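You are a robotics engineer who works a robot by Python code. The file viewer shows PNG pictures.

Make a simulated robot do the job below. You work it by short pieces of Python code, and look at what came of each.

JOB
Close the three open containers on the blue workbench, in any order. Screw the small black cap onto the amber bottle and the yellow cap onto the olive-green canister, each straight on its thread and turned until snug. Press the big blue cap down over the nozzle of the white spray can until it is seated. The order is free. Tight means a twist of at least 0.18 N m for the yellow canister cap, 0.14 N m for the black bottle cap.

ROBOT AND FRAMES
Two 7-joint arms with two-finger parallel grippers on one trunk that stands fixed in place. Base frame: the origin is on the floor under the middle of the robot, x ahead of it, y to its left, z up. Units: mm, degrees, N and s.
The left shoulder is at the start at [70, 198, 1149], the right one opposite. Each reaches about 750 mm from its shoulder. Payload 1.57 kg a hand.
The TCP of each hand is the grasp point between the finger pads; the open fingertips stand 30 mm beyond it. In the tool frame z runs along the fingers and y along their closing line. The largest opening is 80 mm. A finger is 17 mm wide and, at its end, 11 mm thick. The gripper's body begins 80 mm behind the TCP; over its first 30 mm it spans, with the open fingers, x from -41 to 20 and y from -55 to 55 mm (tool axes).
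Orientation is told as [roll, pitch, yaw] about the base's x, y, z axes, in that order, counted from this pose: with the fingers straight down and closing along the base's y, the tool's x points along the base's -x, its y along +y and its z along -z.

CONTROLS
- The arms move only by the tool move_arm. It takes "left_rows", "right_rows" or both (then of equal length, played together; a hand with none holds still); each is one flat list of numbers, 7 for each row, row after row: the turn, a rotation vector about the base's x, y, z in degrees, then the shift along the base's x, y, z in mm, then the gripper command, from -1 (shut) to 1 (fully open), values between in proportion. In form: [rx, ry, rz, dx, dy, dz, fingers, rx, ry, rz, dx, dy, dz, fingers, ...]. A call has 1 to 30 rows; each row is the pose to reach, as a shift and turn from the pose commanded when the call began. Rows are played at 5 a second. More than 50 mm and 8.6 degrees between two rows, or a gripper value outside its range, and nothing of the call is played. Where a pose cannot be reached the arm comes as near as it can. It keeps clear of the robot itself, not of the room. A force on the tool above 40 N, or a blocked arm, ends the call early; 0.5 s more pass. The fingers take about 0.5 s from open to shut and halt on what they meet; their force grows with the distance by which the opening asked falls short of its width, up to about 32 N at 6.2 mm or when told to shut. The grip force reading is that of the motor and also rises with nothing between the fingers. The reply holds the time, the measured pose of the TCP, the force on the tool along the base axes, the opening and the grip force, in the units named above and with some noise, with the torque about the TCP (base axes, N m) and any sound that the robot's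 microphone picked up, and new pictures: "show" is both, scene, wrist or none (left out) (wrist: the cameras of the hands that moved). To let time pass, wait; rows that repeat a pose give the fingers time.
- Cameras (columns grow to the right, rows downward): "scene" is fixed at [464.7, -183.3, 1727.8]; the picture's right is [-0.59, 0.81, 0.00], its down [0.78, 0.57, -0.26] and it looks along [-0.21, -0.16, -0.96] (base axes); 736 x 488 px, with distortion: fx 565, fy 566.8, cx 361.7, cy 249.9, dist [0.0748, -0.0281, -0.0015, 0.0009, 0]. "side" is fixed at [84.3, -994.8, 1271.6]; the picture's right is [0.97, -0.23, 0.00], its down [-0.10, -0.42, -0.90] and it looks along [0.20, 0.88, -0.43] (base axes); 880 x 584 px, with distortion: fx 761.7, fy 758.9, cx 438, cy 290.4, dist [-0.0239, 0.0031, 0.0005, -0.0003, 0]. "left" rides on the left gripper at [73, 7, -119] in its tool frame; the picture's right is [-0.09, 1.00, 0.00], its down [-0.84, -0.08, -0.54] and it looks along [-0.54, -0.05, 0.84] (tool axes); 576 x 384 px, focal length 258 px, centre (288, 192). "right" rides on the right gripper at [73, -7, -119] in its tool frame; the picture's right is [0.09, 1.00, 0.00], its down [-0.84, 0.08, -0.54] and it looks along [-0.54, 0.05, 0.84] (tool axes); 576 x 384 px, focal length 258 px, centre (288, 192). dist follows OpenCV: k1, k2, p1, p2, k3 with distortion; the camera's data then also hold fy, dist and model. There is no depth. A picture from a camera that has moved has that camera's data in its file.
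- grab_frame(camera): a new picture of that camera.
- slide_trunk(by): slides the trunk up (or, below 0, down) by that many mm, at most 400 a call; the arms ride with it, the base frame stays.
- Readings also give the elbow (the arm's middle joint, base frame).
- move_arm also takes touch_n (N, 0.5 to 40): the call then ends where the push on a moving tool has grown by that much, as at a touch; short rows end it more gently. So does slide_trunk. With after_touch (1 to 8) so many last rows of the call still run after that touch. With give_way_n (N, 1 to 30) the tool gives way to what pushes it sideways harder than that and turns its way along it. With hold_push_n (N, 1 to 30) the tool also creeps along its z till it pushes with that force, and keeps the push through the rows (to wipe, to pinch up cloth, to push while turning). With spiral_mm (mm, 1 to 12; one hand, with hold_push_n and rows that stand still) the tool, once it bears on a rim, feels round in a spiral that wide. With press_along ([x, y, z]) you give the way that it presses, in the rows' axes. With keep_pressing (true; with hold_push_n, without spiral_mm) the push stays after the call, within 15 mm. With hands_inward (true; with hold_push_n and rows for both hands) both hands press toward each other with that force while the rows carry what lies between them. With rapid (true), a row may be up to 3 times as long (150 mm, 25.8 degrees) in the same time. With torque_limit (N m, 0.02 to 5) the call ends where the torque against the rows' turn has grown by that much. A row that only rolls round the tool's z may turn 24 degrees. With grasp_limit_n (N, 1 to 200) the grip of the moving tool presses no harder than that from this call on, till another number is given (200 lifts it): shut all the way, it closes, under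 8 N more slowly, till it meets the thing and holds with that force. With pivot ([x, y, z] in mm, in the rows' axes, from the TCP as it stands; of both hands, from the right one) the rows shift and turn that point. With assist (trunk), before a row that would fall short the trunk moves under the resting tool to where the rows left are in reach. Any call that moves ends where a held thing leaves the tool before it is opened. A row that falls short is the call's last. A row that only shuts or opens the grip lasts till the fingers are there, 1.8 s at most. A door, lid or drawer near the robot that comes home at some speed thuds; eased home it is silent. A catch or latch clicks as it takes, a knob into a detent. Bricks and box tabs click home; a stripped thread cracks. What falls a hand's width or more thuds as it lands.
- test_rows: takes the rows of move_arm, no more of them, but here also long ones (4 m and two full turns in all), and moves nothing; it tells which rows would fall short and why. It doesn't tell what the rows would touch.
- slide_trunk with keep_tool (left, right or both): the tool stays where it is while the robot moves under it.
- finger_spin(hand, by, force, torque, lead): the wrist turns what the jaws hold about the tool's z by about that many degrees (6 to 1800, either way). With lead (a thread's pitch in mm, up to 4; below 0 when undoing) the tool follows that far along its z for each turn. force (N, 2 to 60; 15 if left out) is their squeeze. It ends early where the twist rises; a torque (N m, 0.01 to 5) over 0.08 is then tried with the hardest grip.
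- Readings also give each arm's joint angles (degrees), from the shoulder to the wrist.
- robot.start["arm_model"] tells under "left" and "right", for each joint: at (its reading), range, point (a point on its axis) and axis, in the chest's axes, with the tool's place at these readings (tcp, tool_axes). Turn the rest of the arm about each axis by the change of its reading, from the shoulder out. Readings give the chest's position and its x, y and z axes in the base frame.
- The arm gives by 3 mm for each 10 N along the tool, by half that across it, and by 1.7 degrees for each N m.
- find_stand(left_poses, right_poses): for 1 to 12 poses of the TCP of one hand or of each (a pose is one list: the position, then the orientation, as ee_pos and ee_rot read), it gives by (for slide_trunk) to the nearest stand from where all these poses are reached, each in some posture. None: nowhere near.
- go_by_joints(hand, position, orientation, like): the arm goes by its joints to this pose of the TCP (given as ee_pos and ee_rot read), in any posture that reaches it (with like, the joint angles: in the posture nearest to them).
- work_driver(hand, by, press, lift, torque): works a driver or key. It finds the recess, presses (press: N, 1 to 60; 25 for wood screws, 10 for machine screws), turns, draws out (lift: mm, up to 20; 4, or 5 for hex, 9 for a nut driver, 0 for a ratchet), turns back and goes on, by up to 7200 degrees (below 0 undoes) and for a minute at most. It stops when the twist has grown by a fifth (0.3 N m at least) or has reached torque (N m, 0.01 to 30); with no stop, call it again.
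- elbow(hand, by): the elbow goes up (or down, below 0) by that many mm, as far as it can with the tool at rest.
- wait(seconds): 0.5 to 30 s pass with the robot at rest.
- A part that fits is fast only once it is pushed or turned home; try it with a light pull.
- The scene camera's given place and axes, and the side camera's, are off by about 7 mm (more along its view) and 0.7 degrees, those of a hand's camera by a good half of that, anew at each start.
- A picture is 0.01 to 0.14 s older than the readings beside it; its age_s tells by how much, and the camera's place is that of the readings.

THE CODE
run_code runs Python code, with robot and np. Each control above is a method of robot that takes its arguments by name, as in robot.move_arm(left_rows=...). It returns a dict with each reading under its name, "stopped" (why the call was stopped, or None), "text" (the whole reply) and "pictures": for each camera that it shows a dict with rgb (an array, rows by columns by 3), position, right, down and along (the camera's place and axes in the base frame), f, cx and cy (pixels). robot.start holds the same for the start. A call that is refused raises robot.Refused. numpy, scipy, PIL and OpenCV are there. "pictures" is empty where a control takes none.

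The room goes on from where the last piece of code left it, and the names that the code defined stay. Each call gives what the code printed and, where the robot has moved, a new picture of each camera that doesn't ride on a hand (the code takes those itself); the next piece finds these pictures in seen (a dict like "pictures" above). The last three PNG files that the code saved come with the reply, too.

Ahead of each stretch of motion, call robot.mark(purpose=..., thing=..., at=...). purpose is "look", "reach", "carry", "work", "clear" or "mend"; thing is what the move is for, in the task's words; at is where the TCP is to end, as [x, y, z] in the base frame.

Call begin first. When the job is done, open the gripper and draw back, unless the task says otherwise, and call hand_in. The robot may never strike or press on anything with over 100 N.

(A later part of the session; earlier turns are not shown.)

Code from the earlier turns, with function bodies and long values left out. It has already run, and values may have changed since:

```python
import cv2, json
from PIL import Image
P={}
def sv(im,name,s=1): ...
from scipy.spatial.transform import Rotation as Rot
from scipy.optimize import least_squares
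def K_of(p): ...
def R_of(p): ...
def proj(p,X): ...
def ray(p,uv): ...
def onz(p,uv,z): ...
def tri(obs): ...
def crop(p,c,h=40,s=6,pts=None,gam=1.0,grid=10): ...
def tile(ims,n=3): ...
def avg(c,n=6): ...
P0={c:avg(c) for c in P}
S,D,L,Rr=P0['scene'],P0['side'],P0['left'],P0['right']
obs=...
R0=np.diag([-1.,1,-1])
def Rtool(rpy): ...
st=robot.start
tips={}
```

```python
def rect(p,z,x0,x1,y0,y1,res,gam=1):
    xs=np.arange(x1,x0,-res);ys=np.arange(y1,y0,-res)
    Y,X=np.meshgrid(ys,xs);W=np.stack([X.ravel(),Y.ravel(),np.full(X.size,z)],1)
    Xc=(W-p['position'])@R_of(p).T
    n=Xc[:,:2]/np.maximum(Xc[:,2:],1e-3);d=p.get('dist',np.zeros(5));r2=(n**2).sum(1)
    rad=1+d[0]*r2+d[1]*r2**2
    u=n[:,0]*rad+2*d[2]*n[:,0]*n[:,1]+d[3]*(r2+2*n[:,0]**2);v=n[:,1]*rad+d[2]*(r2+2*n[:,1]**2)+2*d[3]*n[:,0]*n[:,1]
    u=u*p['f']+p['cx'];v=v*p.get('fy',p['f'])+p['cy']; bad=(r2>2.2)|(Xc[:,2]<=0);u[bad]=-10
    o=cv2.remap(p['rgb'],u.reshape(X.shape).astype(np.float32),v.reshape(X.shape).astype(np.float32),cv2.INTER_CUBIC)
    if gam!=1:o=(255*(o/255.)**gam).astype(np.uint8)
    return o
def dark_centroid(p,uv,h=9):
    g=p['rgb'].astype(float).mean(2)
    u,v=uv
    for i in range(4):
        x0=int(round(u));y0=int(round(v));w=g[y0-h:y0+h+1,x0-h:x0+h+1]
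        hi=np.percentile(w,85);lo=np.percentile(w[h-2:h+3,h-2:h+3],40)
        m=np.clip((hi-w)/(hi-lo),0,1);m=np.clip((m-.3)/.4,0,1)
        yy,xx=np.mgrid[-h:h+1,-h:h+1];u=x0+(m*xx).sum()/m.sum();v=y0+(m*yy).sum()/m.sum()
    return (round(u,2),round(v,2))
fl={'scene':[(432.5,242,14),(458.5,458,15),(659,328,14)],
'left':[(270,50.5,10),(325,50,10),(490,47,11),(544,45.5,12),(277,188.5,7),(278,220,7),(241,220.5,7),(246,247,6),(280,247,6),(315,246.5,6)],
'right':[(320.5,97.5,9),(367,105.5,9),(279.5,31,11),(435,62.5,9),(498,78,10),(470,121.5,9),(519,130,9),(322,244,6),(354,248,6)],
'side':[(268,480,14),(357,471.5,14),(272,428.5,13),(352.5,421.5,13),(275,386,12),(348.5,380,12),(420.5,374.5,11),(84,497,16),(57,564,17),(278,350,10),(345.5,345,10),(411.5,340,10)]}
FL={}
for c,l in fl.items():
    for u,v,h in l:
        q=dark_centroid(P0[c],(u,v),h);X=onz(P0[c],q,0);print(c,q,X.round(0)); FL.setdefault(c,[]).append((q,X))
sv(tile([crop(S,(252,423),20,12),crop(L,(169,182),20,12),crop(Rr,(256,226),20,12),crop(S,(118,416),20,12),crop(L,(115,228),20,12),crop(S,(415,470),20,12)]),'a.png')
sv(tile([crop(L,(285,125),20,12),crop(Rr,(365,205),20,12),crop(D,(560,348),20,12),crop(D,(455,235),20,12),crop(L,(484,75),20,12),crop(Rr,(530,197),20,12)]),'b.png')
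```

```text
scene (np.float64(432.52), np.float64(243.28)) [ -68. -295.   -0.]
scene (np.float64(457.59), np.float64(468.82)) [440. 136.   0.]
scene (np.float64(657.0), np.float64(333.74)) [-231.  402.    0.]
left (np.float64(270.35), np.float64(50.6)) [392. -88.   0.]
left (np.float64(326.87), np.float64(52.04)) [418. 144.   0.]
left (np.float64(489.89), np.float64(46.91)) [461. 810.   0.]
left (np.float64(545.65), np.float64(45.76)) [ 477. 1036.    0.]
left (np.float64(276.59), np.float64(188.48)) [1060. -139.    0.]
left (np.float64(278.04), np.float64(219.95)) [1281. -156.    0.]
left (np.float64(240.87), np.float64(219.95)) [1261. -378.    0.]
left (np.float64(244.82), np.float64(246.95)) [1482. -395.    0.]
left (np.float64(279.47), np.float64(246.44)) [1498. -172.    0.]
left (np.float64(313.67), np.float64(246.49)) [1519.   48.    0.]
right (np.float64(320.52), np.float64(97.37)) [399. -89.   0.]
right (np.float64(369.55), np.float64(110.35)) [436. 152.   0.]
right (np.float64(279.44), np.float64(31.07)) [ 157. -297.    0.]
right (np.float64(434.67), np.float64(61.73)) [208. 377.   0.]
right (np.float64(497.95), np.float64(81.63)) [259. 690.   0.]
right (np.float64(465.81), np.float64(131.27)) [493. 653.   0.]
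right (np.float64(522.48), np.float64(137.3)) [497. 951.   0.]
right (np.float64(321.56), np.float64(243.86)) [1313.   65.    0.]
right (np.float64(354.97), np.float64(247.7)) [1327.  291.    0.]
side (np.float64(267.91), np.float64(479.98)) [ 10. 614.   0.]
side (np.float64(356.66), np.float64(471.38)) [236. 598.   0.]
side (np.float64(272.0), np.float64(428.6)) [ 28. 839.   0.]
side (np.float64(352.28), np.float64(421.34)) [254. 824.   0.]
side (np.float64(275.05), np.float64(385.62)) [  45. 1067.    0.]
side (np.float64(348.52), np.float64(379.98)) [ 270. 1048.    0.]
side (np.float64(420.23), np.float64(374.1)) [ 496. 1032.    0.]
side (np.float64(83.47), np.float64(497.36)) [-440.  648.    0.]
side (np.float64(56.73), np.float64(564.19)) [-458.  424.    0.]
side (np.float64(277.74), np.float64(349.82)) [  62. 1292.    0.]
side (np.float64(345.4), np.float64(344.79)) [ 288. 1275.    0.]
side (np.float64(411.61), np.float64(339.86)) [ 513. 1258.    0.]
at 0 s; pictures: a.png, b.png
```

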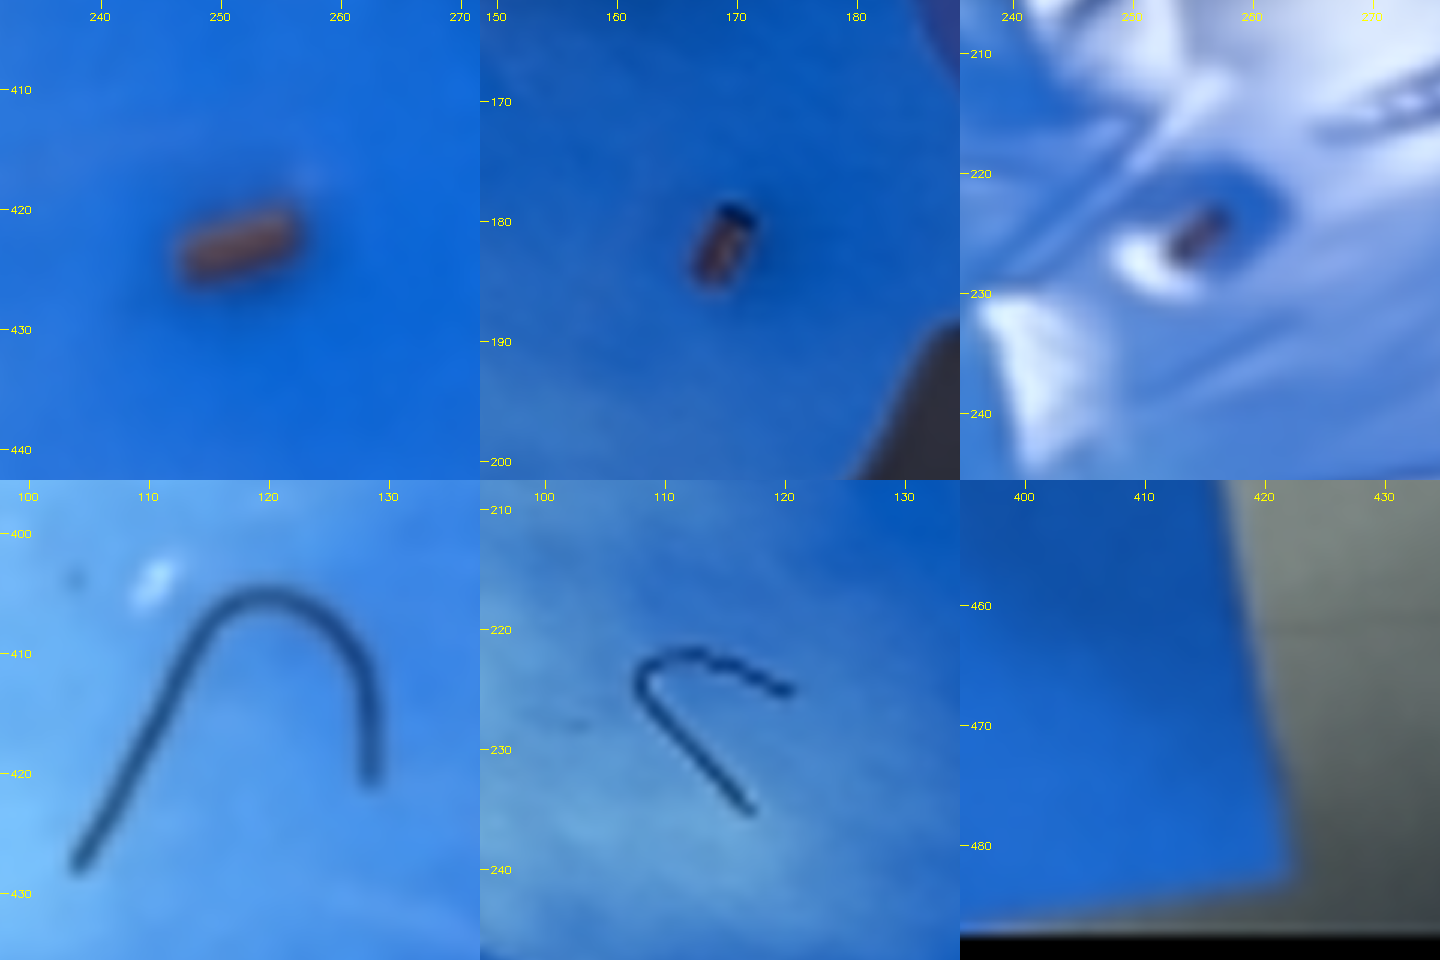

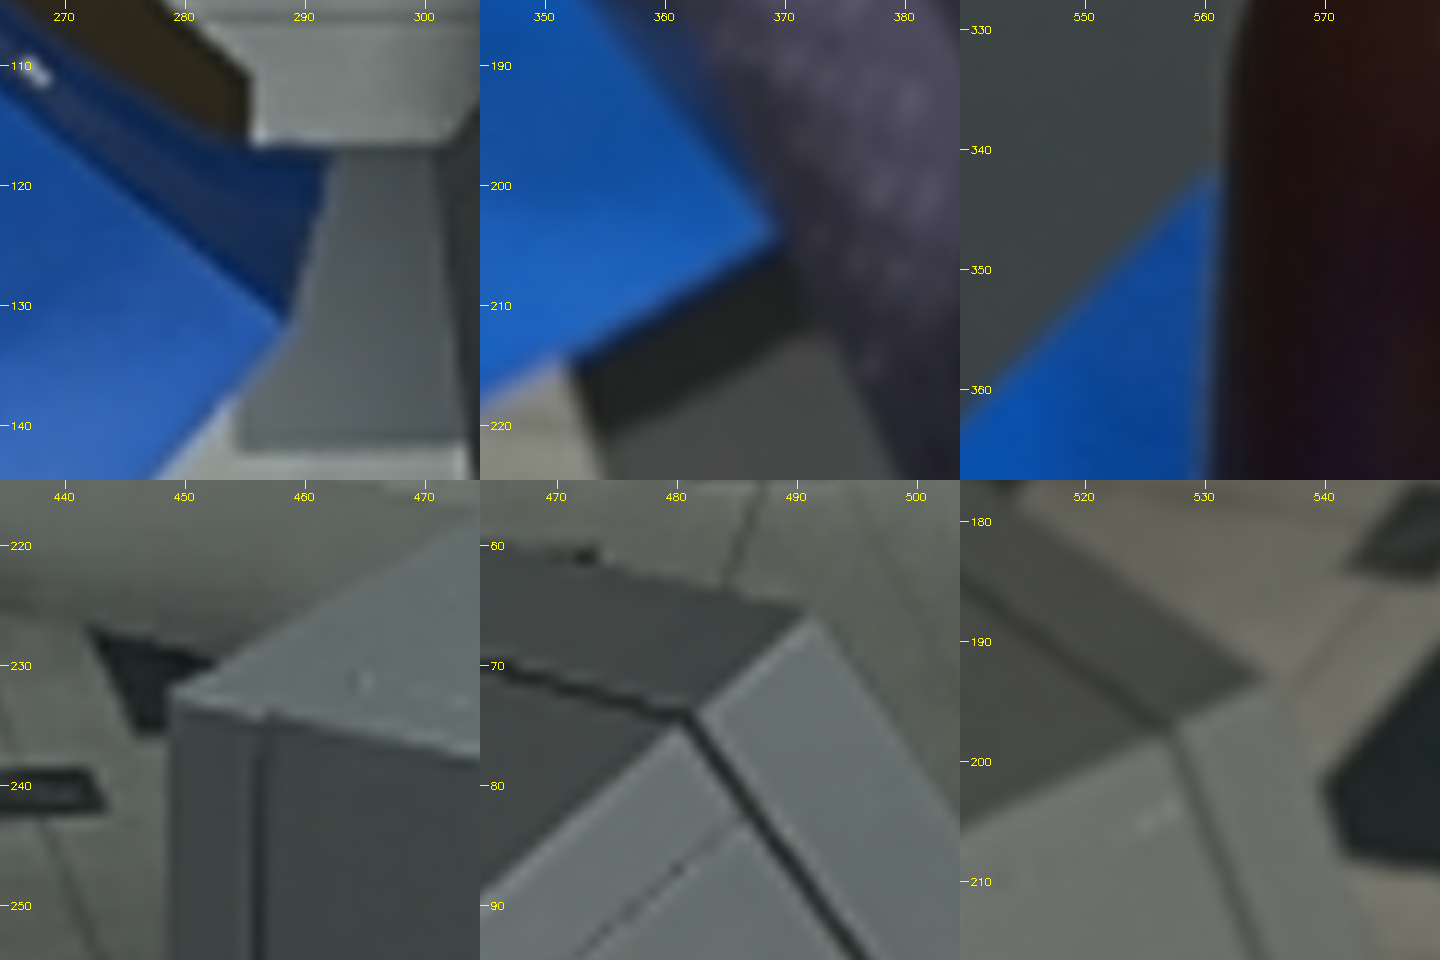

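```python
PIC={c:dict(P0[c],cam=c) for c in P0}   # picture id -> picture
OBS=[] # (landmark, pic, uv, sigma)
for k,o in obs.items():
    for c,uv in o.items(): OBS.append((k,c,uv,.5))
OBS+= [('black','left',(17,7.5),.8),('blue','side',(636,363),1.0),
('red','scene',(251.6,423),.5),('red','left',(169,182.1),.5),('red','right',(255.4,225.2),.5),
('w1','scene',(104,428.2),.5),('w1','left',(117.2,235.3),.5),('w2','scene',(128.5,421),.5),('w2','left',(120.7,225.3),.5),
('tc','scene',(422.7,483),.6),('tc','left',(288.8,131.7),.6),('tc','right',(370,204.6),.8),
('cab1','side',(448.5,232.3),.6),('cab1','left',(491.3,65.5),.6),('cab1','right',(535.3,193),.6),
('cab2','side',(456.3,234),.6),('cab2','left',(480.8,74.3),.6),('cab2','right',(527,197),.6)]
FLO=[('scene',(432.5,242.5),1),('scene',(458.5,458.5),1.2),('scene',(659,328.5),1.2),
('left',(270.35,50.6),.5),('left',(325,50.2),.8),('left',(489.9,46.9),.5),('left',(276.6,188.5),.5),('left',(278,220),.5),('left',(240.9,220),.5),('left',(244.8,246.9),.5),('left',(279.5,246.4),.5),('left',(313.7,246.5),.5),
('right',(320.5,97.4),.5),('right',(279.4,31.1),.5),('right',(434.7,61.7),.5),('right',(321.6,243.9),.5),('right',(355,247.7),.5)]+[('side',q,.5) for q,X in FL['side']]
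def lat(X): return np.round(np.linalg.solve(np.array([[225.5,17],[-17,225.5]]),X[:2]-np.array([400,-90])))
FLO=[(c,uv,s,lat(onz(P0[c],uv,0))) for c,uv,s in FLO]
# tool-frame points: (pic, hand pose(t,R), kind, uv, sigma)
def hp(r,h): return (np.array(r[h+'_ee_pos'],float),Rtool(r[h+'_ee_rot']))
HL,HR=hp(st,'left'),hp(st,'right')
TOB=[('left',HL,(1,-40,1),(225.5,157.8),.7),('left',HL,(1,40,1),(351.7,147.7),.7),('left',HL,(-1,-40,1),(230.5,178),1.5),('left',HL,(-1,40,1),(350,168.5),1.5),
('right',HR,(1,-40,1),(233.5,140.5),.7),('right',HR,(1,40,1),(362.3,152.3),.7),('right',HR,(-1,-40,1),(234,163.5),1.5),('right',HR,(-1,40,1),(356.3,175),1.5),
('side',HR,(0,-48,1),(405.3,149.5),1),('side',HL,(0,-48,1),(512.2,111.3),1),('side',HL,(0,40,1),(492.7,98.2),1)]
CAMS=['scene','side','left','right']
def corr(p,x):
    R=R_of(p); q=dict(p); Rn=Rot.from_rotvec(np.radians(x[:3])).as_matrix()@R
    q['right'],q['down'],q['along']=Rn; q['position']=np.array(p['position'])+R.T@x[3:6]; return q
def fproj(p,X):
    X=np.atleast_2d(X);Xc=(X-p['position'])@np.array([p['right'],p['down'],p['along']]).T
    n=Xc[:,:2]/Xc[:,2:];d=p.get('dist',np.zeros(5));r2=(n**2).sum(1);rad=1+d[0]*r2+d[1]*r2**2
    u=n[:,0]*rad+2*d[2]*n[:,0]*n[:,1]+d[3]*(r2+2*n[:,0]**2);v=n[:,1]*rad+d[2]*(r2+2*n[:,1]**2)+2*d[3]*n[:,0]*n[:,1]
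    return np.stack([u*p['f']+p['cx'],v*p.get('fy',p['f'])+p['cy']],1)
ZT={'w1':.7,'w2':.7,'tc':0,'red':3}
EXTRA=[]
def BA(verbose=True):
    global CX,LM,TZ
    names=sorted({o[0] for o in OBS}); 
    X0=[tri([(PIC[o[1]],o[2]) for o in OBS if o[0]==n])[0] for n in names]
    hp_=[k for k in PIC if PIC[k]['cam'] in('left','right')]
    x0=np.concatenate([np.zeros(24),[400,-90,225.5,-17],[7.5,30,700],np.ravel(X0),np.zeros(6*len(hp_))])
    def res(x,lab=None):
        cx={c:x[6*i:6*i+6] for i,c in enumerate(CAMS)};lm=dict(zip(names,x[31:31+3*len(names)].reshape(-1,3)))
        pn=dict(zip(hp_,x[31+3*len(names):].reshape(-1,6)))
        Q={k:corr(p,cx[p['cam']]+pn.get(k,0)) for k,p in PIC.items()};r=[]
        def add(l,v): 
            r.append(np.atleast_1d(v))
            if lab is not None: lab.append((l,np.round(v,1)))
        for c in CAMS: add(c,cx[c]/(np.array([.5,.5,.5,5,5,9]) if c in('scene','side') else np.array([.35,.35,.35,3,3,4])))
        for k in hp_: add('pn'+k,pn[k]/np.array([.06,.06,.06,.3,.3,.3]))
        for n,k,uv,s in OBS: add((n,k),(fproj(Q[k],lm[n])[0]-uv)/s)
        for k,uv,s,ij in FLO:
            X=np.array([x[24]+ij[0]*x[26]-ij[1]*x[27],x[25]+ij[0]*x[27]+ij[1]*x[26],0]);add(('fl',k),(fproj(Q[k],X)[0]-uv)/s)
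        for k,(t,R),a,uv,s in TOB: add(('tip',k),(fproj(Q[k],t+R@np.array([a[0]*x[28],a[1],x[29]]))[0]-uv)/s)
        add('tipgeo',np.array([(x[28]-7.5)/.7,(x[29]-30)/.5]))
        for n,dz in ZT.items(): add(('z',n),(lm[n][2]-x[30]-dz)/1.)
        for f in EXTRA: add('ex',f(lm,x[30]))
        return np.concatenate(r)
    s=least_squares(res,x0,loss='soft_l1',f_scale=1.5);x=s.x
    CX={c:x[6*i:6*i+6] for i,c in enumerate(CAMS)};LM=dict(zip(names,x[31:31+3*len(names)].reshape(-1,3)));TZ=x[30]
    sd=np.sqrt(np.diag(np.linalg.inv(s.jac.T@s.jac)))
    lab=[];res(x,lab)
    if verbose:
        for c in CAMS: print(c,CX[c].round(2))
        print(x[24:31].round(1),'cost',s.cost)
        for i,n in enumerate(names): print(n,LM[n].round(1),sd[31+3*i:34+3*i].round(1))
        print([l for l in lab if np.abs(l[1]).max()>1.8])
BA()
```

```text
scene [ 0.4  -0.07  0.1   2.46 -1.48 10.46]
side [ 0.07  0.22  0.09 -2.32 -0.19  4.27]
left [ 0.66 -0.01  0.34 -1.78 -1.13 -3.01]
right [ 0.11 -0.12  0.22 -5.7   2.51  1.49]
[403.5 -94.6 224.9 -16.2   7.7  30.  698.8] cost 20.375858666207858
black [ 255.4 -435.7  714.5] [1.  1.4 1.3]
blue [ 529.1 -204.4  751.9] [1.2 1.1 1.6]
bot [ 438.5 -222.4  858.7] [0.8 0.9 1.1]
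cab1 [398.4 308.4 756.9] [1.3 2.4 2. ]
cab2 [410.2 295.6 757.3] [1.3 2.3 2. ]
neck [ 297.1 -565.7  913.3] [1.1 1.4 1.2]
noz [ 184.  -463.3  891.8] [0.9 1.2 1.2]
red [ 598.1 -313.7  701.6] [1.5 1.4 2.1]
tc [502.3 -24.7 698.9] [1.3 1.3 2.2]
w1 [ 749.9 -510.   699.5] [2.1 2.1 2.2]
w2 [ 717.5 -485.   699.5] [1.9 2.  2.2]
yel [ 353.4 -351.4  727.4] [1.1 1.3 2. ]
[('left', array([ 1.9, -0. ,  1. , -0.6, -0.4, -0.8])), ('right', array([ 0.3, -0.3,  0.6, -1.9,  0.8,  0.4])), (('blue', 'left'), array([0.1, 2.2]))]
at 0 s; pictures: none, as the robot has not moved
```

```python
def C(p,cam=None): return corr(p,CX[cam or p['cam']])
def circ(c,r,z=None,n=36):
    a=np.linspace(0,2*np.pi,n,endpoint=False);z=c[2] if z is None else z
    return np.stack([c[0]+r*np.cos(a),c[1]+r*np.sin(a),np.full(n,z)],1)
Q={k:C(p) for k,p in PIC.items()}
def wid(p,X,px): 
    Xc=R_of(p)@(X-p['position']); return px*Xc[2]/p['f']/np.sqrt(1+(Xc[0]/Xc[2])**2)
d=Q['side'];s=Q['scene']
print('neck',wid(d,LM['neck'],62.5),'can',wid(d,LM['noz']-[0,0,30],73.5),wid(d,LM['noz']-[0,0,20],64.5),'noz',wid(d,LM['noz'],13.5),'black',wid(d,LM['black'],25),'botneck',wid(d,LM['bot'],14.3),'bot',wid(d,LM['bot']-[0,0,45],37.5),'yel',wid(s,LM['yel'],31.7),'blue',wid(s,LM['blue'],39.5))
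MOD={'neck':[(22,913.3),(22,887)],'noz':[(5.8,891.8),(5.8,878),(28,870),(32.5,858),(32.5,699)],'black':[(12.8,714.5),(12.8,699)],'yel':[(28,727.4),(28,699)],'bot':[(8.7,858.7),(8.7,843),(23,815),(23,699)],'blue':[(32.5,751.9),(32.5,699)]}
def mod(k): return np.vstack([circ(LM[k],r,z) for r,z in MOD[k]])
def ov(p,k,h=40,s=6,gam=.7,dz=0): 
    return crop(p,fproj(p,LM[k]+[0,0,dz])[0],h,s,pts=fproj(p,mod(k)),gam=gam)
sv(tile([ov(d,'neck',dz=-12),ov(d,'noz',48,5,dz=-30),ov(d,'black'),ov(d,'yel'),ov(d,'bot',80,3,dz=-80),ov(d,'blue')]),'a.png')
sv(tile([ov(Q['right'],'neck'),ov(Q['right'],'noz',60,4,dz=-80),ov(Q['scene'],'noz',dz=-90),ov(Q['left'],'yel'),ov(Q['left'],'bot',dz=-60),ov(Q['left'],'blue')]),'b.png')
for uv in [(182,149),(253,143),(262,287),(185,294)]: print(onz(s,uv,882).round())
print(tri([(s,(213,235)),(d,(663,372))]))
```

```text
neck 45.84445508932922 can 63.62268647683312 55.46922041937158 noz 11.457910201496587 black 24.943626401947245 botneck 17.041669304643868 bot 45.65445166648701 yel 56.22982489510979 blue 64.33785519359274
[ 316. -644.  882.]
[ 241. -560.  882.]
[ 415. -401.  882.]
[ 490. -487.  882.]
(array([ 396.48060663, -492.32604539,  929.30117491]), [3.5, 3.5])
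at 0 s; pictures: a.png, b.png
```

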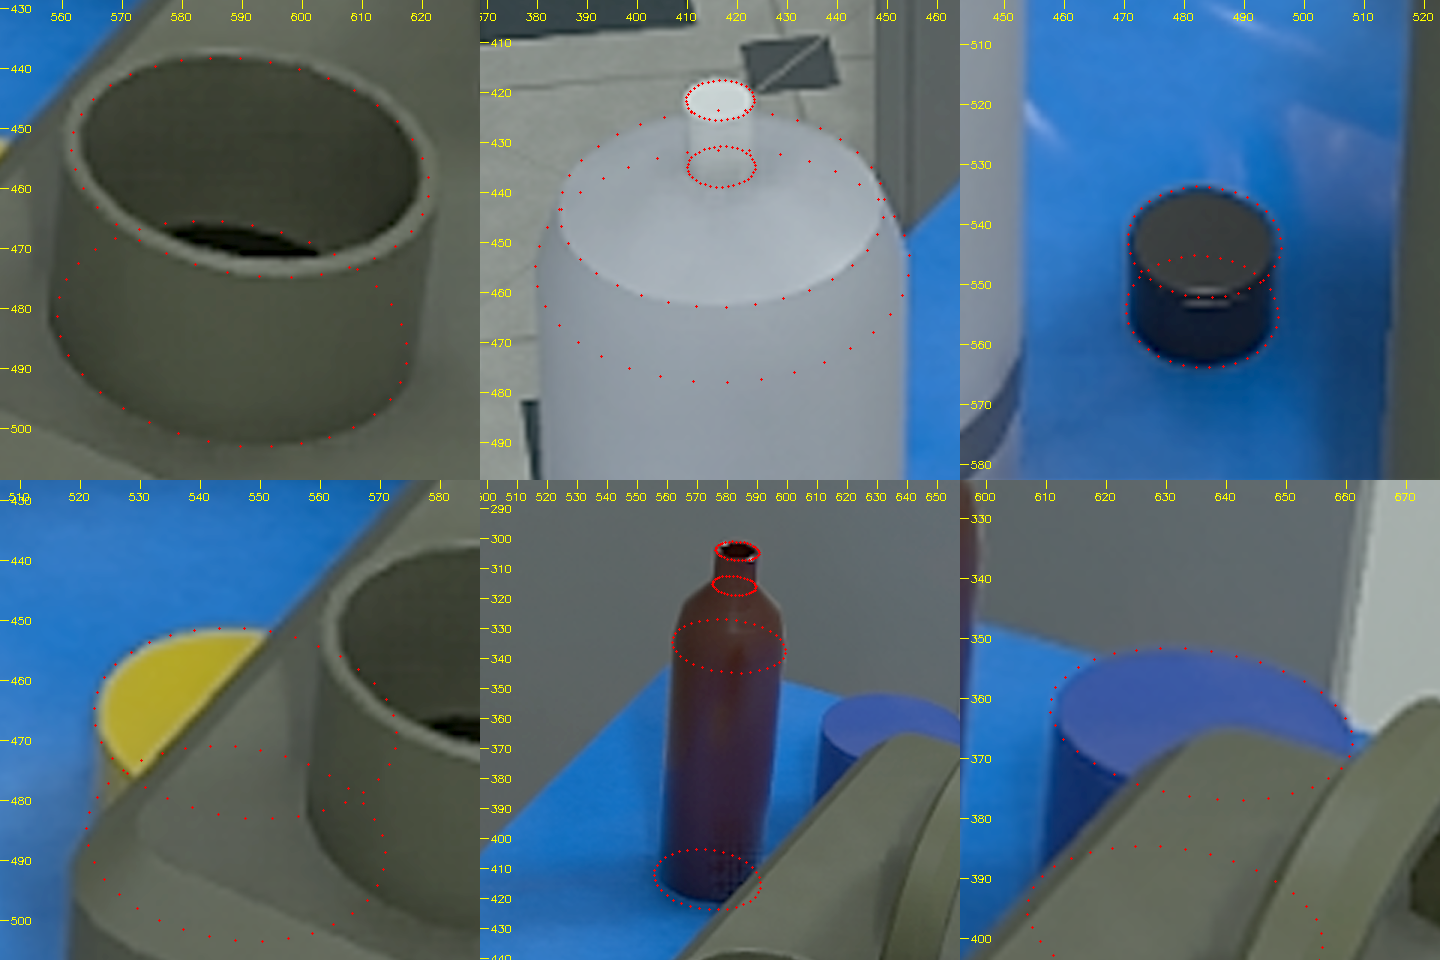

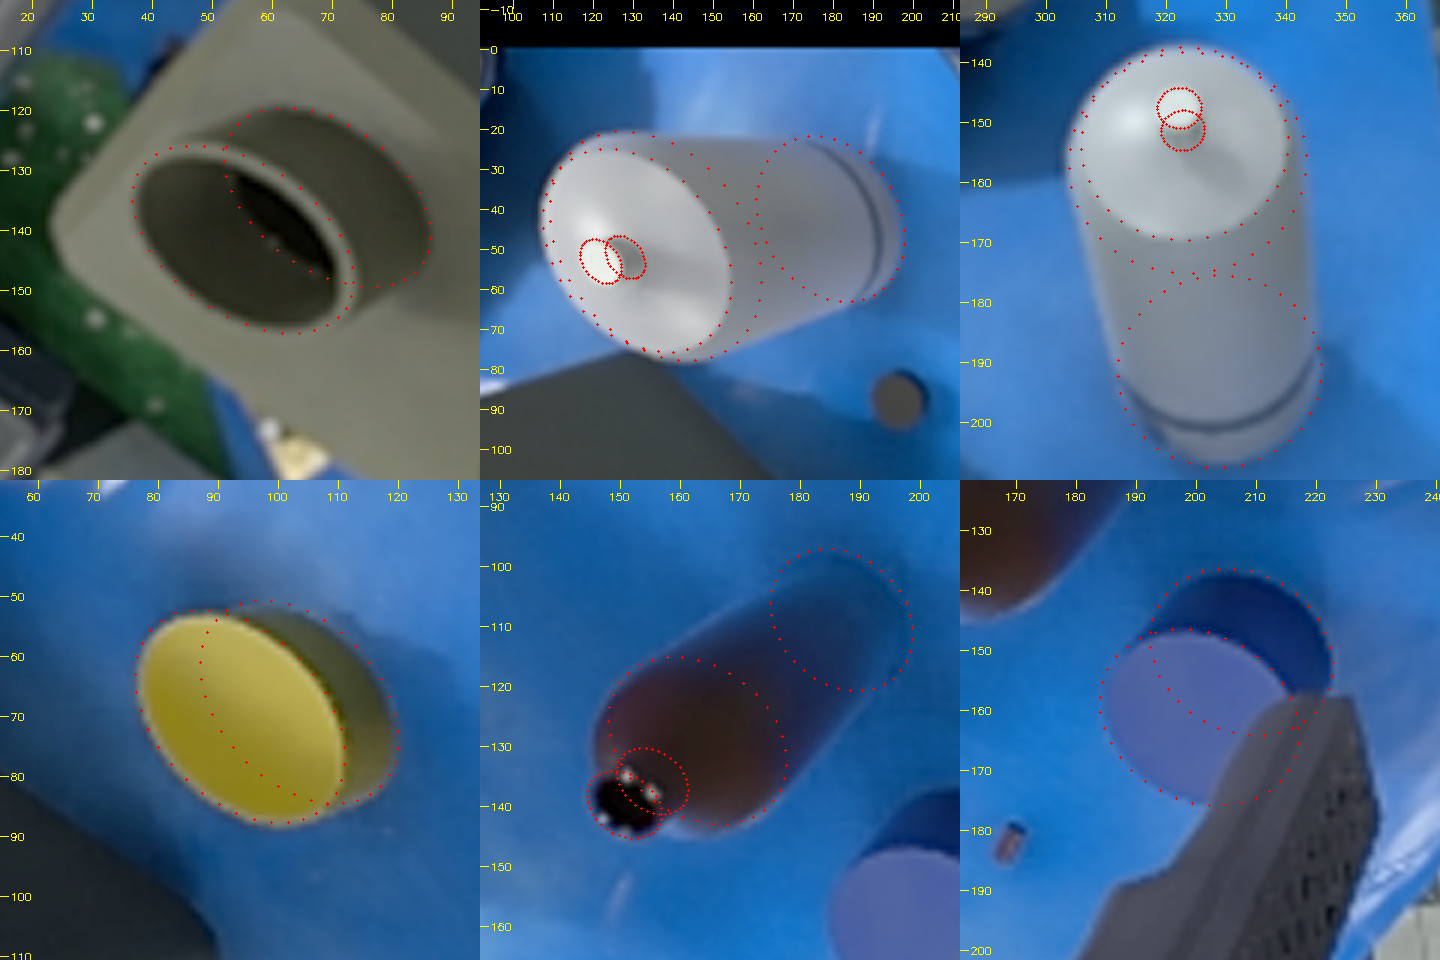

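```python
from scipy.interpolate import PchipInterpolator, CubicSpline
from scipy.spatial.transform import Slerp
def state(n=4):
    rs=[robot.grab_frame(camera='right') for i in range(n)]
    o=dict(rs[-1])
    for h in('left','right'):
        for k in('_ee_pos','_ft_force','_moment','_gripper_width','_joint angles'):
            o[h+k]=np.mean([r[h+k] for r in rs],0)
        o[h+'_R']=Rot.from_matrix([Rtool(r[h+'_ee_rot']) for r in rs]).mean().as_matrix()
    return o
r=robot.grab_frame(camera='right');print(r.keys());print(r['text'])
def Ry(yaw): return Rtool([0,0,yaw])
def plan(p0,Rs,g0,wps,v=170,w=35,nmin=3,n=None):
    """smooth eased path through waypoints [(pos,R,grip)] -> list of (pos,R,g)"""
    ps=np.array([p0]+[x[0] for x in wps],float);Rm=Rot.from_matrix([Rs]+[x[1] for x in wps]);gs=[g0]+[x[2] for x in wps]
    dt=np.maximum(np.maximum(np.linalg.norm(np.diff(ps,axis=0),axis=1)/v,np.degrees((Rm[1:]*Rm[:-1].inv()).magnitude())/w),1e-3)
    T=np.concatenate([[0],np.cumsum(dt)]);f=PchipInterpolator(T,ps);sl=Slerp(T,Rm)
    N=n or max(nmin,int(np.ceil(T[-1]*5+2)))
    vel=np.minimum(1,np.minimum(np.arange(N)+1,N-np.arange(N))/3.);s=np.clip(np.cumsum(vel)/vel.sum()*T[-1],0,T[-1])
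    return [(f(t),sl(t).as_matrix(),float(np.interp(t,T,gs))) for t in s]
def torows(p0,Rs,tr):
    rows=[]
    for p,R,g in tr: rows+=list(np.degrees(Rot.from_matrix(R@Rs.T).as_rotvec()))+list(p-p0)+[g]
    return [round(float(x),3) for x in rows]
def G(mm): return mm/40-1
def rep(r,hs=('right',)):
    print('t',r['clock'],'stopped',r['stopped'])
    for h in hs: print(h,r[h+'_ee_pos'],r[h+'_ee_rot'],'F',r[h+'_ft_force'],'M',r[h+'_moment'],'w',r[h+'_gripper_width'],r[h+'_gripper_force'],'q',r[h+'_joint angles'],'el',r[h+'_elbow'])
p0=np.array(st['right_ee_pos']);Rs=Rtool(st['right_ee_rot'])
tr=plan(p0,Rs,1,[([325,-330,960],Ry(-38),1),([353.4,-351.4,810],Ry(-47.5),G(76))])
rows=torows(p0,Rs,tr);print(np.reshape(rows,(-1,7)).round(1))
print(robot.test_rows(right_rows=rows)['text'])
tt=[([353.4,-351.4,737],Ry(-47.5),0),([340,-380,980],Ry(-47.5),0),([297,-565.7,980],Ry(-47.5),0),([297,-565.7,930],Ry(-47.5),0)]
rw=torows(p0,Rs,[(np.array(a),b,c) for a,b,c in tt])
for a in(-140,-230,-320,-350): rw+=[0,0,a]+list(np.array([297,-565.7,930])-p0)+[0]
print(robot.test_rows(right_rows=rw))
```

```text
dict_keys(['stopped', 'text', 'taken', 'pictures'])
taken
[[   0.     0.    -2.     8.5   -5.1   -7.     1. ]
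 [   0.     0.    -6.    24.9  -14.8  -21.4    1. ]
 [   0.     0.   -12.    47.9  -28.6  -44.3    1. ]
 [   0.     0.   -18.    68.7  -41.2  -68.6    1. ]
 [   0.     0.   -24.1   87.   -52.4  -94.     1. ]
 [   0.     0.   -30.1  102.3  -62.  -120.5    1. ]
 [   0.     0.   -36.1  114.2  -70.  -148.     1. ]
 [   0.     0.   -39.5  123.3  -76.4 -176.7    1. ]
 [   0.     0.   -41.5  131.5  -82.2 -207.1    1. ]
 [   0.     0.   -43.5  138.5  -87.2 -239.2    0.9]
 [   0.     0.   -45.6  143.5  -91.1 -272.7    0.9]
 [   0.     0.   -46.9  145.4  -92.9 -295.7    0.9]
 [   0.     0.   -47.6  145.8  -93.6 -307.4    0.9]]
every row is in reach
{'stopped': None, 'text': 'every row is in reach', 'every row is in reach': '', 'pictures': {}}
at 0 s; pictures: scene, side
```

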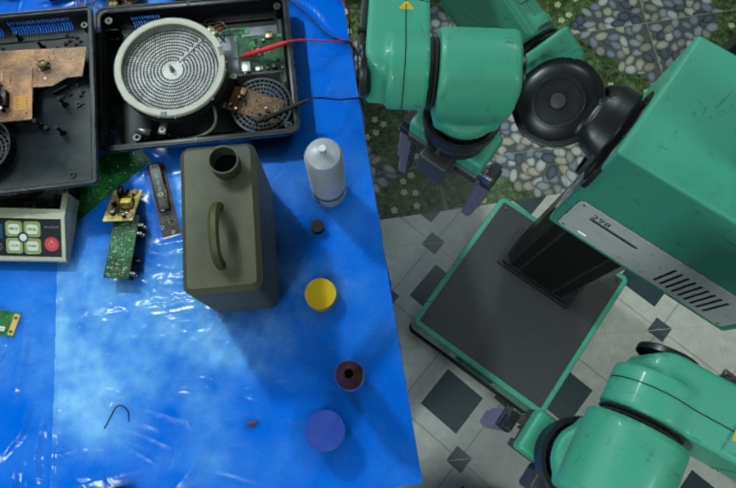

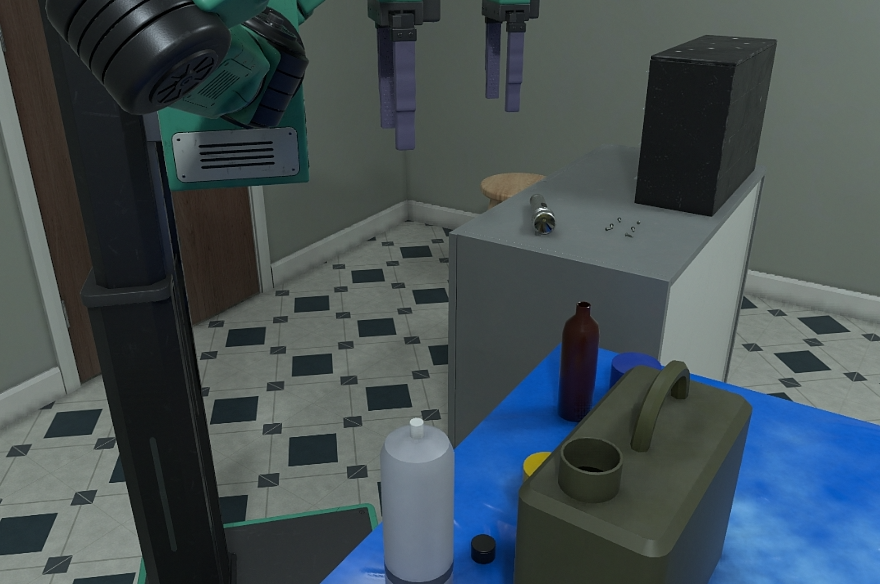

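```python
CMD={'right':[p0,Rs,1.],'left':[np.array(st['left_ee_pos']),Rtool(st['left_ee_rot']),1.]}
def go(h,wps,v=170,w=35,n=None,nmin=3,hold=0,**kw):
    p,R,g=CMD[h];tr=plan(p,R,g,[(np.array(a,float),b,c) for a,b,c in wps],v,w,nmin,n);tr+=[tr[-1]]*hold
    r=robot.move_arm(**{h+'_rows':torows(p,R,tr)},**kw)
    if r['stopped'] is None: CMD[h]=list(tr[-1])
    else: CMD[h]=[np.array(r[h+'_ee_pos']),Rtool(r[h+'_ee_rot']),tr[-1][2]]
    rep(r,(h,));return r
robot.mark(purpose='reach',thing='yellow cap',at=[353.4,-351.4,737])
r=go('right',[([325,-330,960],Ry(-38),1),([353.4,-351.4,810],Ry(-47.5),1)])
print(r['text'])
def snap(tag,cams,n=4):
    for c in cams: PS[tag+c]=dict(avg(c,n),cam=c)
PS={};RD={'a':r};snap('a',['right','side','scene'])
sv(PS['aright']['rgb'],'a.png',2)
```

```text
t 3.6 stopped None
right [353.2, -350.8, 809.8] [0.0, 0.1, -47.4] F [-1.0, -0.3, 0.1] M [-0.02, 0.01, 0.0] w 79.9 0.0 q [27.5, 86.7, -49.2, 101.3, -97.5, 69.4, -117.8] el [102.1, -446.5, 1128.3]
clock: 3.6
left_ee_pos: [390.4, -15.3, 1093.7]
left_ee_rot: [0.0, 0.2, 0.1]
left_ft_force: [-0.4, -1.7, 0.0]
left_moment: [0.0, -0.03, -0.02]
left_gripper_width: 80.1
left_gripper_force: 0.0
left_joint angles: [123.7, 20.3, -92.7, 103.7, 122.8, -91.5, 83.2]
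left_elbow: [274.6, 257.0, 1284.8]
right_ee_pos: [353.2, -350.8, 809.8]
right_ee_rot: [0.0, 0.1, -47.4]
right_ft_force: [-1.0, -0.3, 0.1]
right_moment: [-0.02, 0.01, 0.0]
right_gripper_width: 79.9
right_gripper_force: 0.0
right_joint angles: [27.5, 86.7, -49.2, 101.3, -97.5, 69.4, -117.8]
right_elbow: [102.1, -446.5, 1128.3]
right joints allow a turn about the tool's z of: [290.0, -50.0]
trunk travel left (down, up): [-723.0, 217.0]
chest position: [1.6, -0.7, 1147.9]
chest axes: [[1.0, 0.0, -0.0022], [0.0, 1.0, 0.0013], [0.0022, -0.0013, 1.0]]
at 4 s; pictures: scene, side, a.png
```

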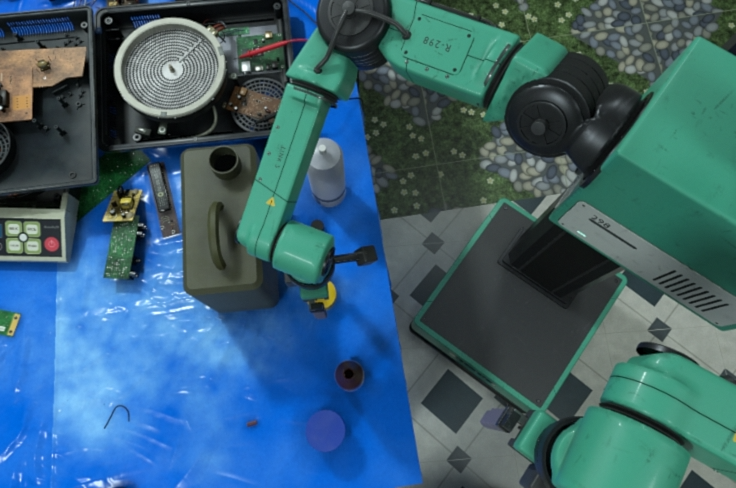

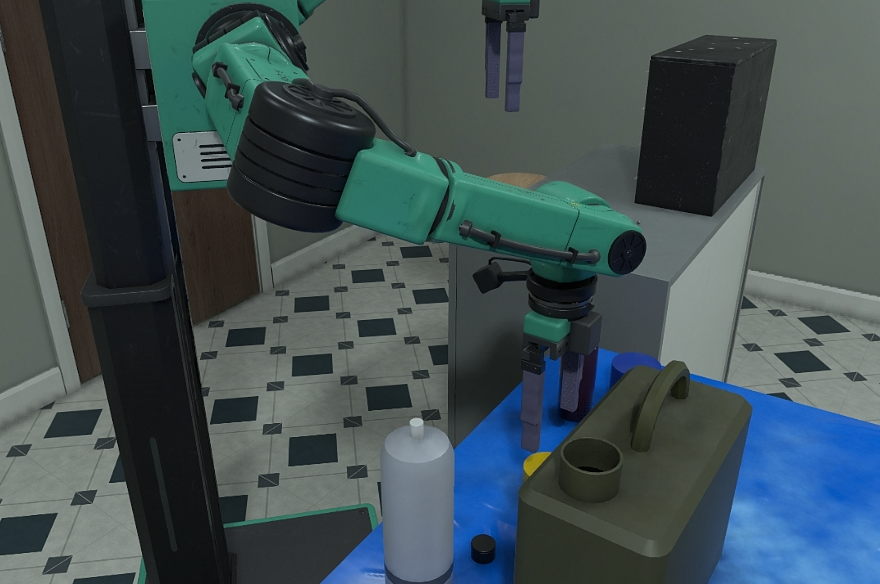

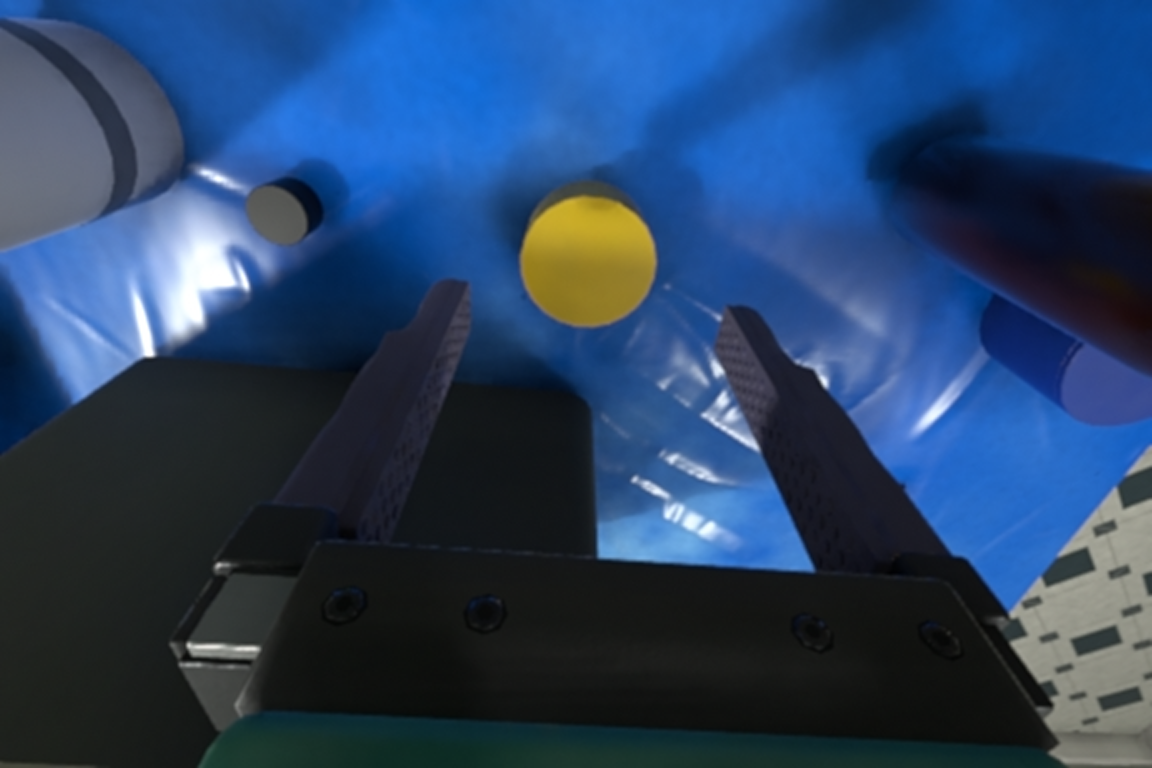

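```python
from scipy.ndimage import map_coordinates, gaussian_filter1d
def edges(p,c,r,rng=3,arc=None,n=72,sign=0):
    a=np.linspace(0,2*np.pi,n,endpoint=False) if arc is None else np.radians(np.concatenate([np.arange(x,y,360/n) for x,y in arc]))
    ring=lambda a:np.stack([c[0]+r*np.cos(a),c[1]+r*np.sin(a),np.full(len(a),c[2])],1)
    uv=fproj(p,ring(a));t=fproj(p,ring(a+.01))-uv;t/=np.linalg.norm(t,axis=1)[:,None];nn=np.stack([t[:,1],-t[:,0]],1)
    nn*=np.sign(((uv-fproj(p,np.array(c)))*nn).sum(1))[:,None]
    ss=np.arange(-rng-1,rng+1.01,.1);pts=uv[:,None]+ss[None,:,None]*nn[:,None]
    v=np.stack([map_coordinates(p['rgb'][...,k].astype(float),[pts[...,1],pts[...,0]],order=3,mode='nearest') for k in range(3)],-1)
    dv=gaussian_filter1d(v,4,axis=1,order=1);dl=dv@np.array([.3,.59,.11])
    g=(np.abs(dl)+.15*np.linalg.norm(dv,axis=2)) if sign==0 else sign*dl
    g[:,:10]=0;g[:,-10:]=0;i=g.argmax(1)
    return a,pts[np.arange(len(a)),i],nn
def fitc(p,c,r,rng=3,arc=None,sign=0,fixr=False):
    c=np.array(c,float)
    for it in range(2):
        a,e,nn=edges(p,c,r,rng if it==0 else min(rng,1.5),arc,sign=sign)
        f=lambda x:np.append(((fproj(p,np.stack([x[0]+x[2]*np.cos(a),x[1]+x[2]*np.sin(a),np.full(len(a),c[2])],1))-e)*nn).sum(1),(x[2]-r)*(100 if fixr else 0))
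        s=least_squares(f,[c[0],c[1],r],loss='cauchy',f_scale=.3);c[:2]=s.x[:2];r=s.x[2]
    return c,r,fproj(p,c)[0],np.median(np.abs(s.fun)),e
PIC['aright']=PS['aright'];Q={k:C(p) for k,p in PIC.items()};ims=[]
def setobs(n,k,uv,s):
    global OBS
    OBS=[o for o in OBS if (o[0],o[1])!=(n,k)]+[(n,k,tuple(uv),s)]
for n,k,r_ in [('yel','aright',27.5),('black','aright',12.3),('yel','left',27.5),('black','side',12.3),('blue','scene',32),('noz','side',5.8)]:
    c,rr,uv,er,e=fitc(Q[k],LM[n],r_,3 if k=='aright' else 1.5);print(n,k,c.round(1),round(rr,2),uv.round(1),round(er,2));setobs(n,k,uv,.3);ims.append(crop(Q[k],uv,pts=e))
sv(tile(ims),'a.png');OBS=[o for o in OBS if (o[0],o[1])!=('blue','left')]+[('blue','left',(200.5,161),1)]
BA()
sv(crop(PS['aside'],(560,330),130,4,gam=.7,grid=20),'b.png')
```

```text
yel aright [ 355.9 -352.5  727.4] 27.74 [293.6 132.8] 0.1
black aright [ 257.4 -436.9  714.5] 12.28 [137.6 107.6] 0.19
yel left [ 354.5 -351.7  727.4] 27.78 [93.9 71.3] 0.08
black side [ 255.2 -435.2  714.5] 12.31 [482.9 542.5] 0.13
blue scene [ 530.  -204.8  751.9] 32.02 [324.7 430.3] 0.12
noz side [ 183.7 -463.1  891.8] 5.99 [416.2 421.5] 0.09
scene [ 0.36  0.08  0.14  3.49 -0.94  8.78]
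side [ 0.07  0.25  0.19 -1.13  0.34  1.85]
left [ 0.71  0.05  0.43 -1.56 -1.31 -2.99]
right [ 0.17  0.    0.32 -5.59  2.21  0.6 ]
[404.8 -97.3 225.  -15.8   7.8  30.  698.5] cost 21.53702300828593
black [ 256.2 -437.3  714.5] [0.7 0.9 1.1]
blue [ 530.9 -205.5  752.1] [1.  0.9 1.7]
bot [ 439.2 -223.   858.5] [0.7 0.7 1.1]
cab1 [398.3 307.5 756.8] [1.3 2.3 2. ]
cab2 [410.1 294.8 757.2] [1.3 2.2 2. ]
neck [ 297.9 -567.5  913.4] [0.9 1.  1.1]
noz [ 184.4 -464.7  891.6] [0.7 0.9 1.1]
red [ 599.4 -314.7  701.4] [1.3 1.2 2. ]
tc [502.9 -25.3 698.6] [1.3 1.2 2.1]
w1 [ 751.9 -511.4  699.3] [1.7 1.8 2.1]
w2 [ 719.4 -486.4  699.2] [1.6 1.7 2.1]
yel [ 355.  -352.5  727.7] [0.7 0.7 1.6]
[('left', array([ 2. ,  0.1,  1.2, -0.5, -0.4, -0.7])), ('right', array([ 0.5,  0. ,  0.9, -1.9,  0.7,  0.2])), (('tip', 'side'), array([-0.1, -1.9]))]
at 4 s; pictures: a.png, b.png
```

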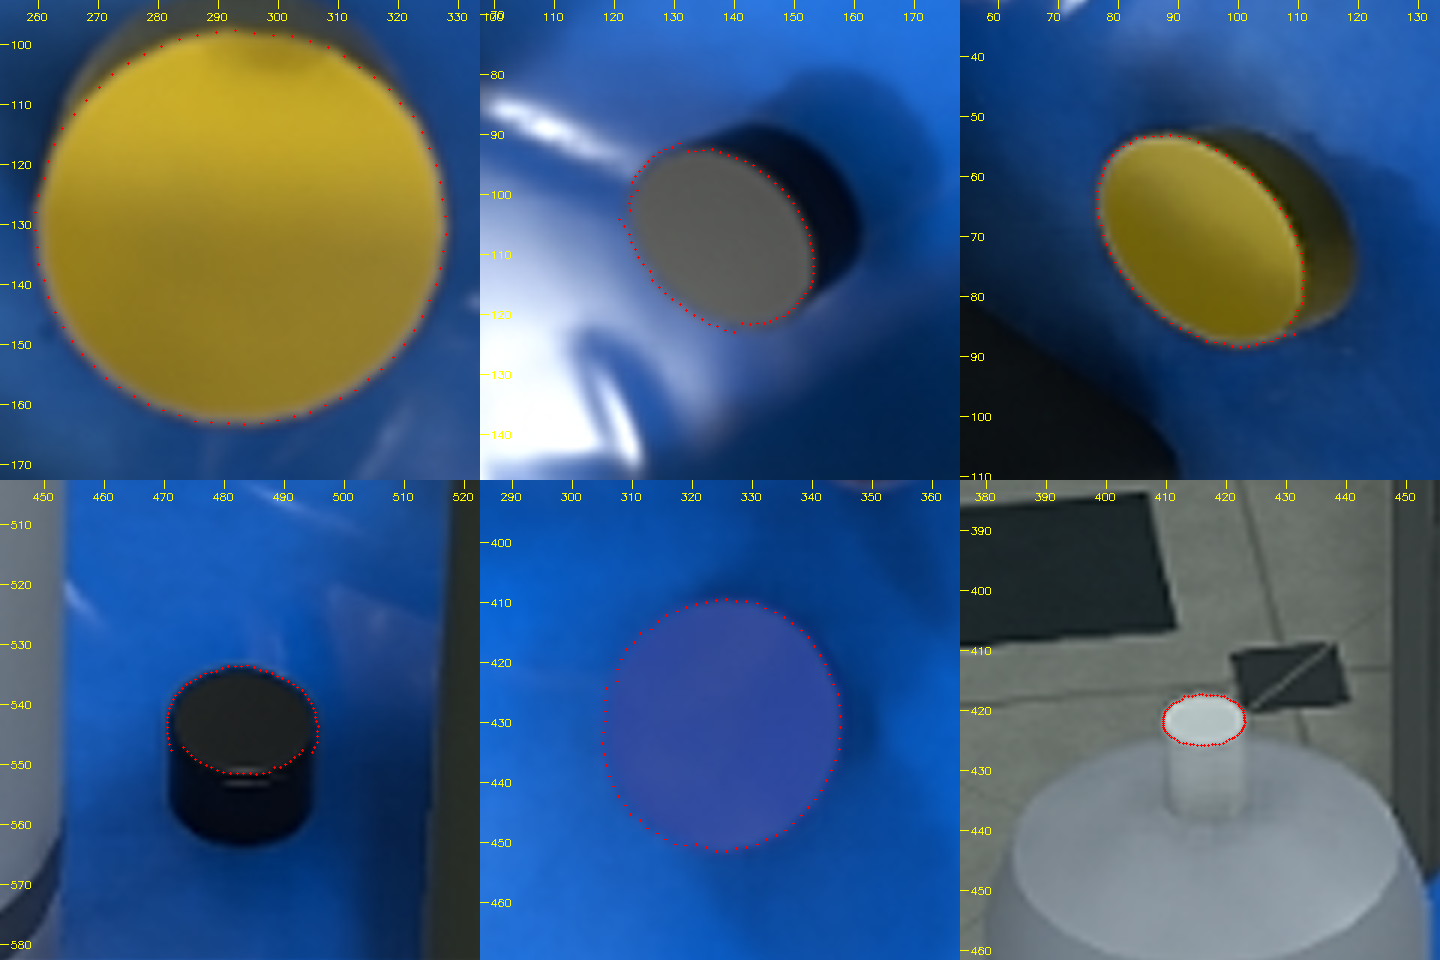

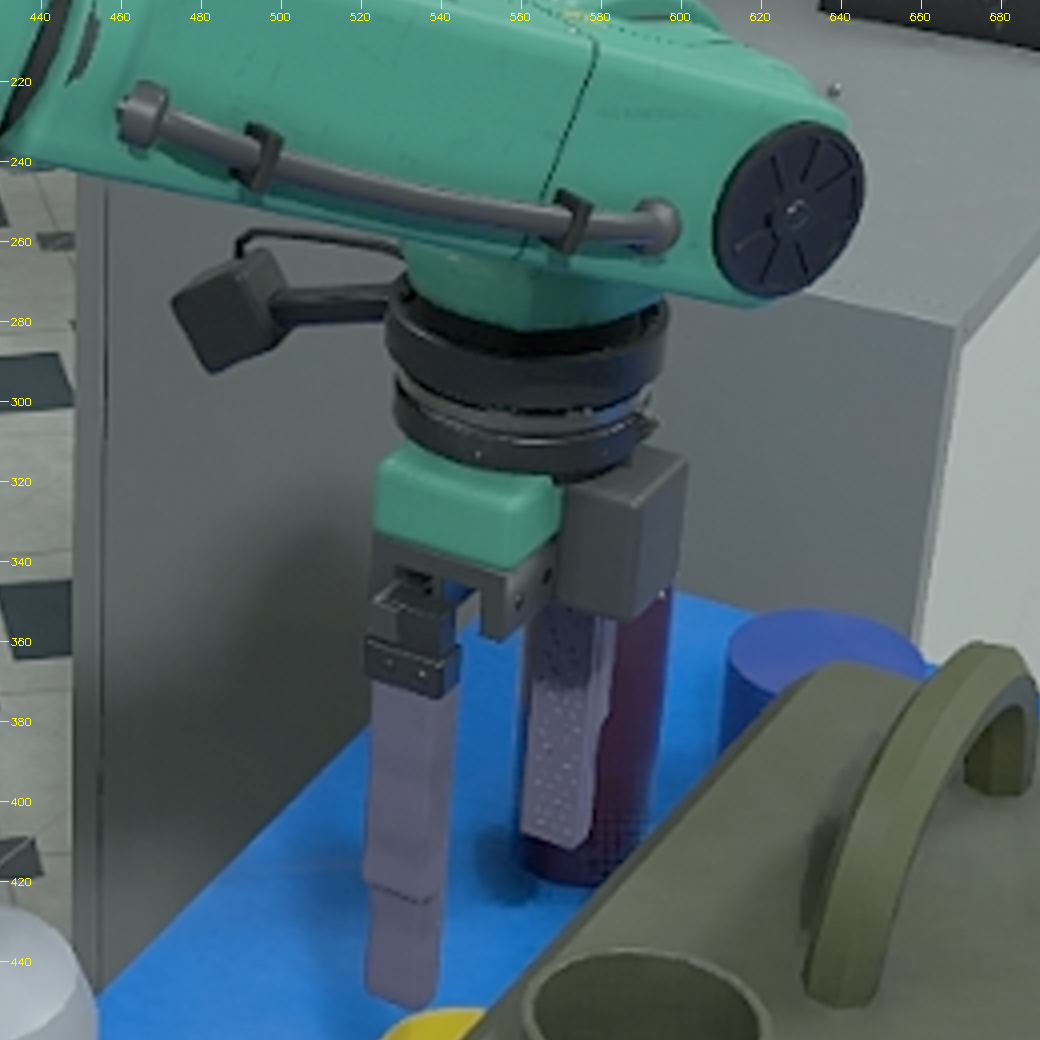

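```python
r=go('right',[([355,-352.6,736.5],Ry(-47.5),G(68))],v=110)
r=robot.move_arm(right_rows=[0,0,0,0,0,0,-1],grasp_limit_n=25);CMD['right'][2]=-1;rep(r)
RD['b']=r;snap('b',['right','side','scene']);sv(PS['bright']['rgb'],'a.png',2)
q=C(PS['bright']);c,rr,uv,er,e=fitc(q,LM['yel'],27.7,4,arc=[(75,190),(-85,-10)]);print(c,rr,uv,er);sv(crop(q,uv,80,5,pts=e),'b.png')
```

```text
t 5.3 stopped None
right [353.5, -353.5, 738.6] [-0.2, -0.1, -47.5] F [-0.5, -0.6, -1.0] M [0.0, -0.02, -0.01] w 67.4 0.0 q [23.8, 77.8, -52.8, 92.0, -104.1, 62.7, -119.1] el [116.2, -434.7, 1087.8]
t 6.3 stopped None
right [353.0, -353.2, 739.7] [0.0, 0.1, -47.5] F [-0.3, 0.4, -1.0] M [0.01, 0.02, -0.04] w 55.2 25.3 q [23.6, 78.0, -52.7, 92.0, -103.5, 62.4, -119.5] el [116.2, -434.7, 1087.8]
[ 355.86709632 -352.43943619  727.70329312] 27.669196760040094 [298.62359209 172.93795437] 0.15338515826362892
at 6 s; pictures: scene, side, a.png, b.png
```

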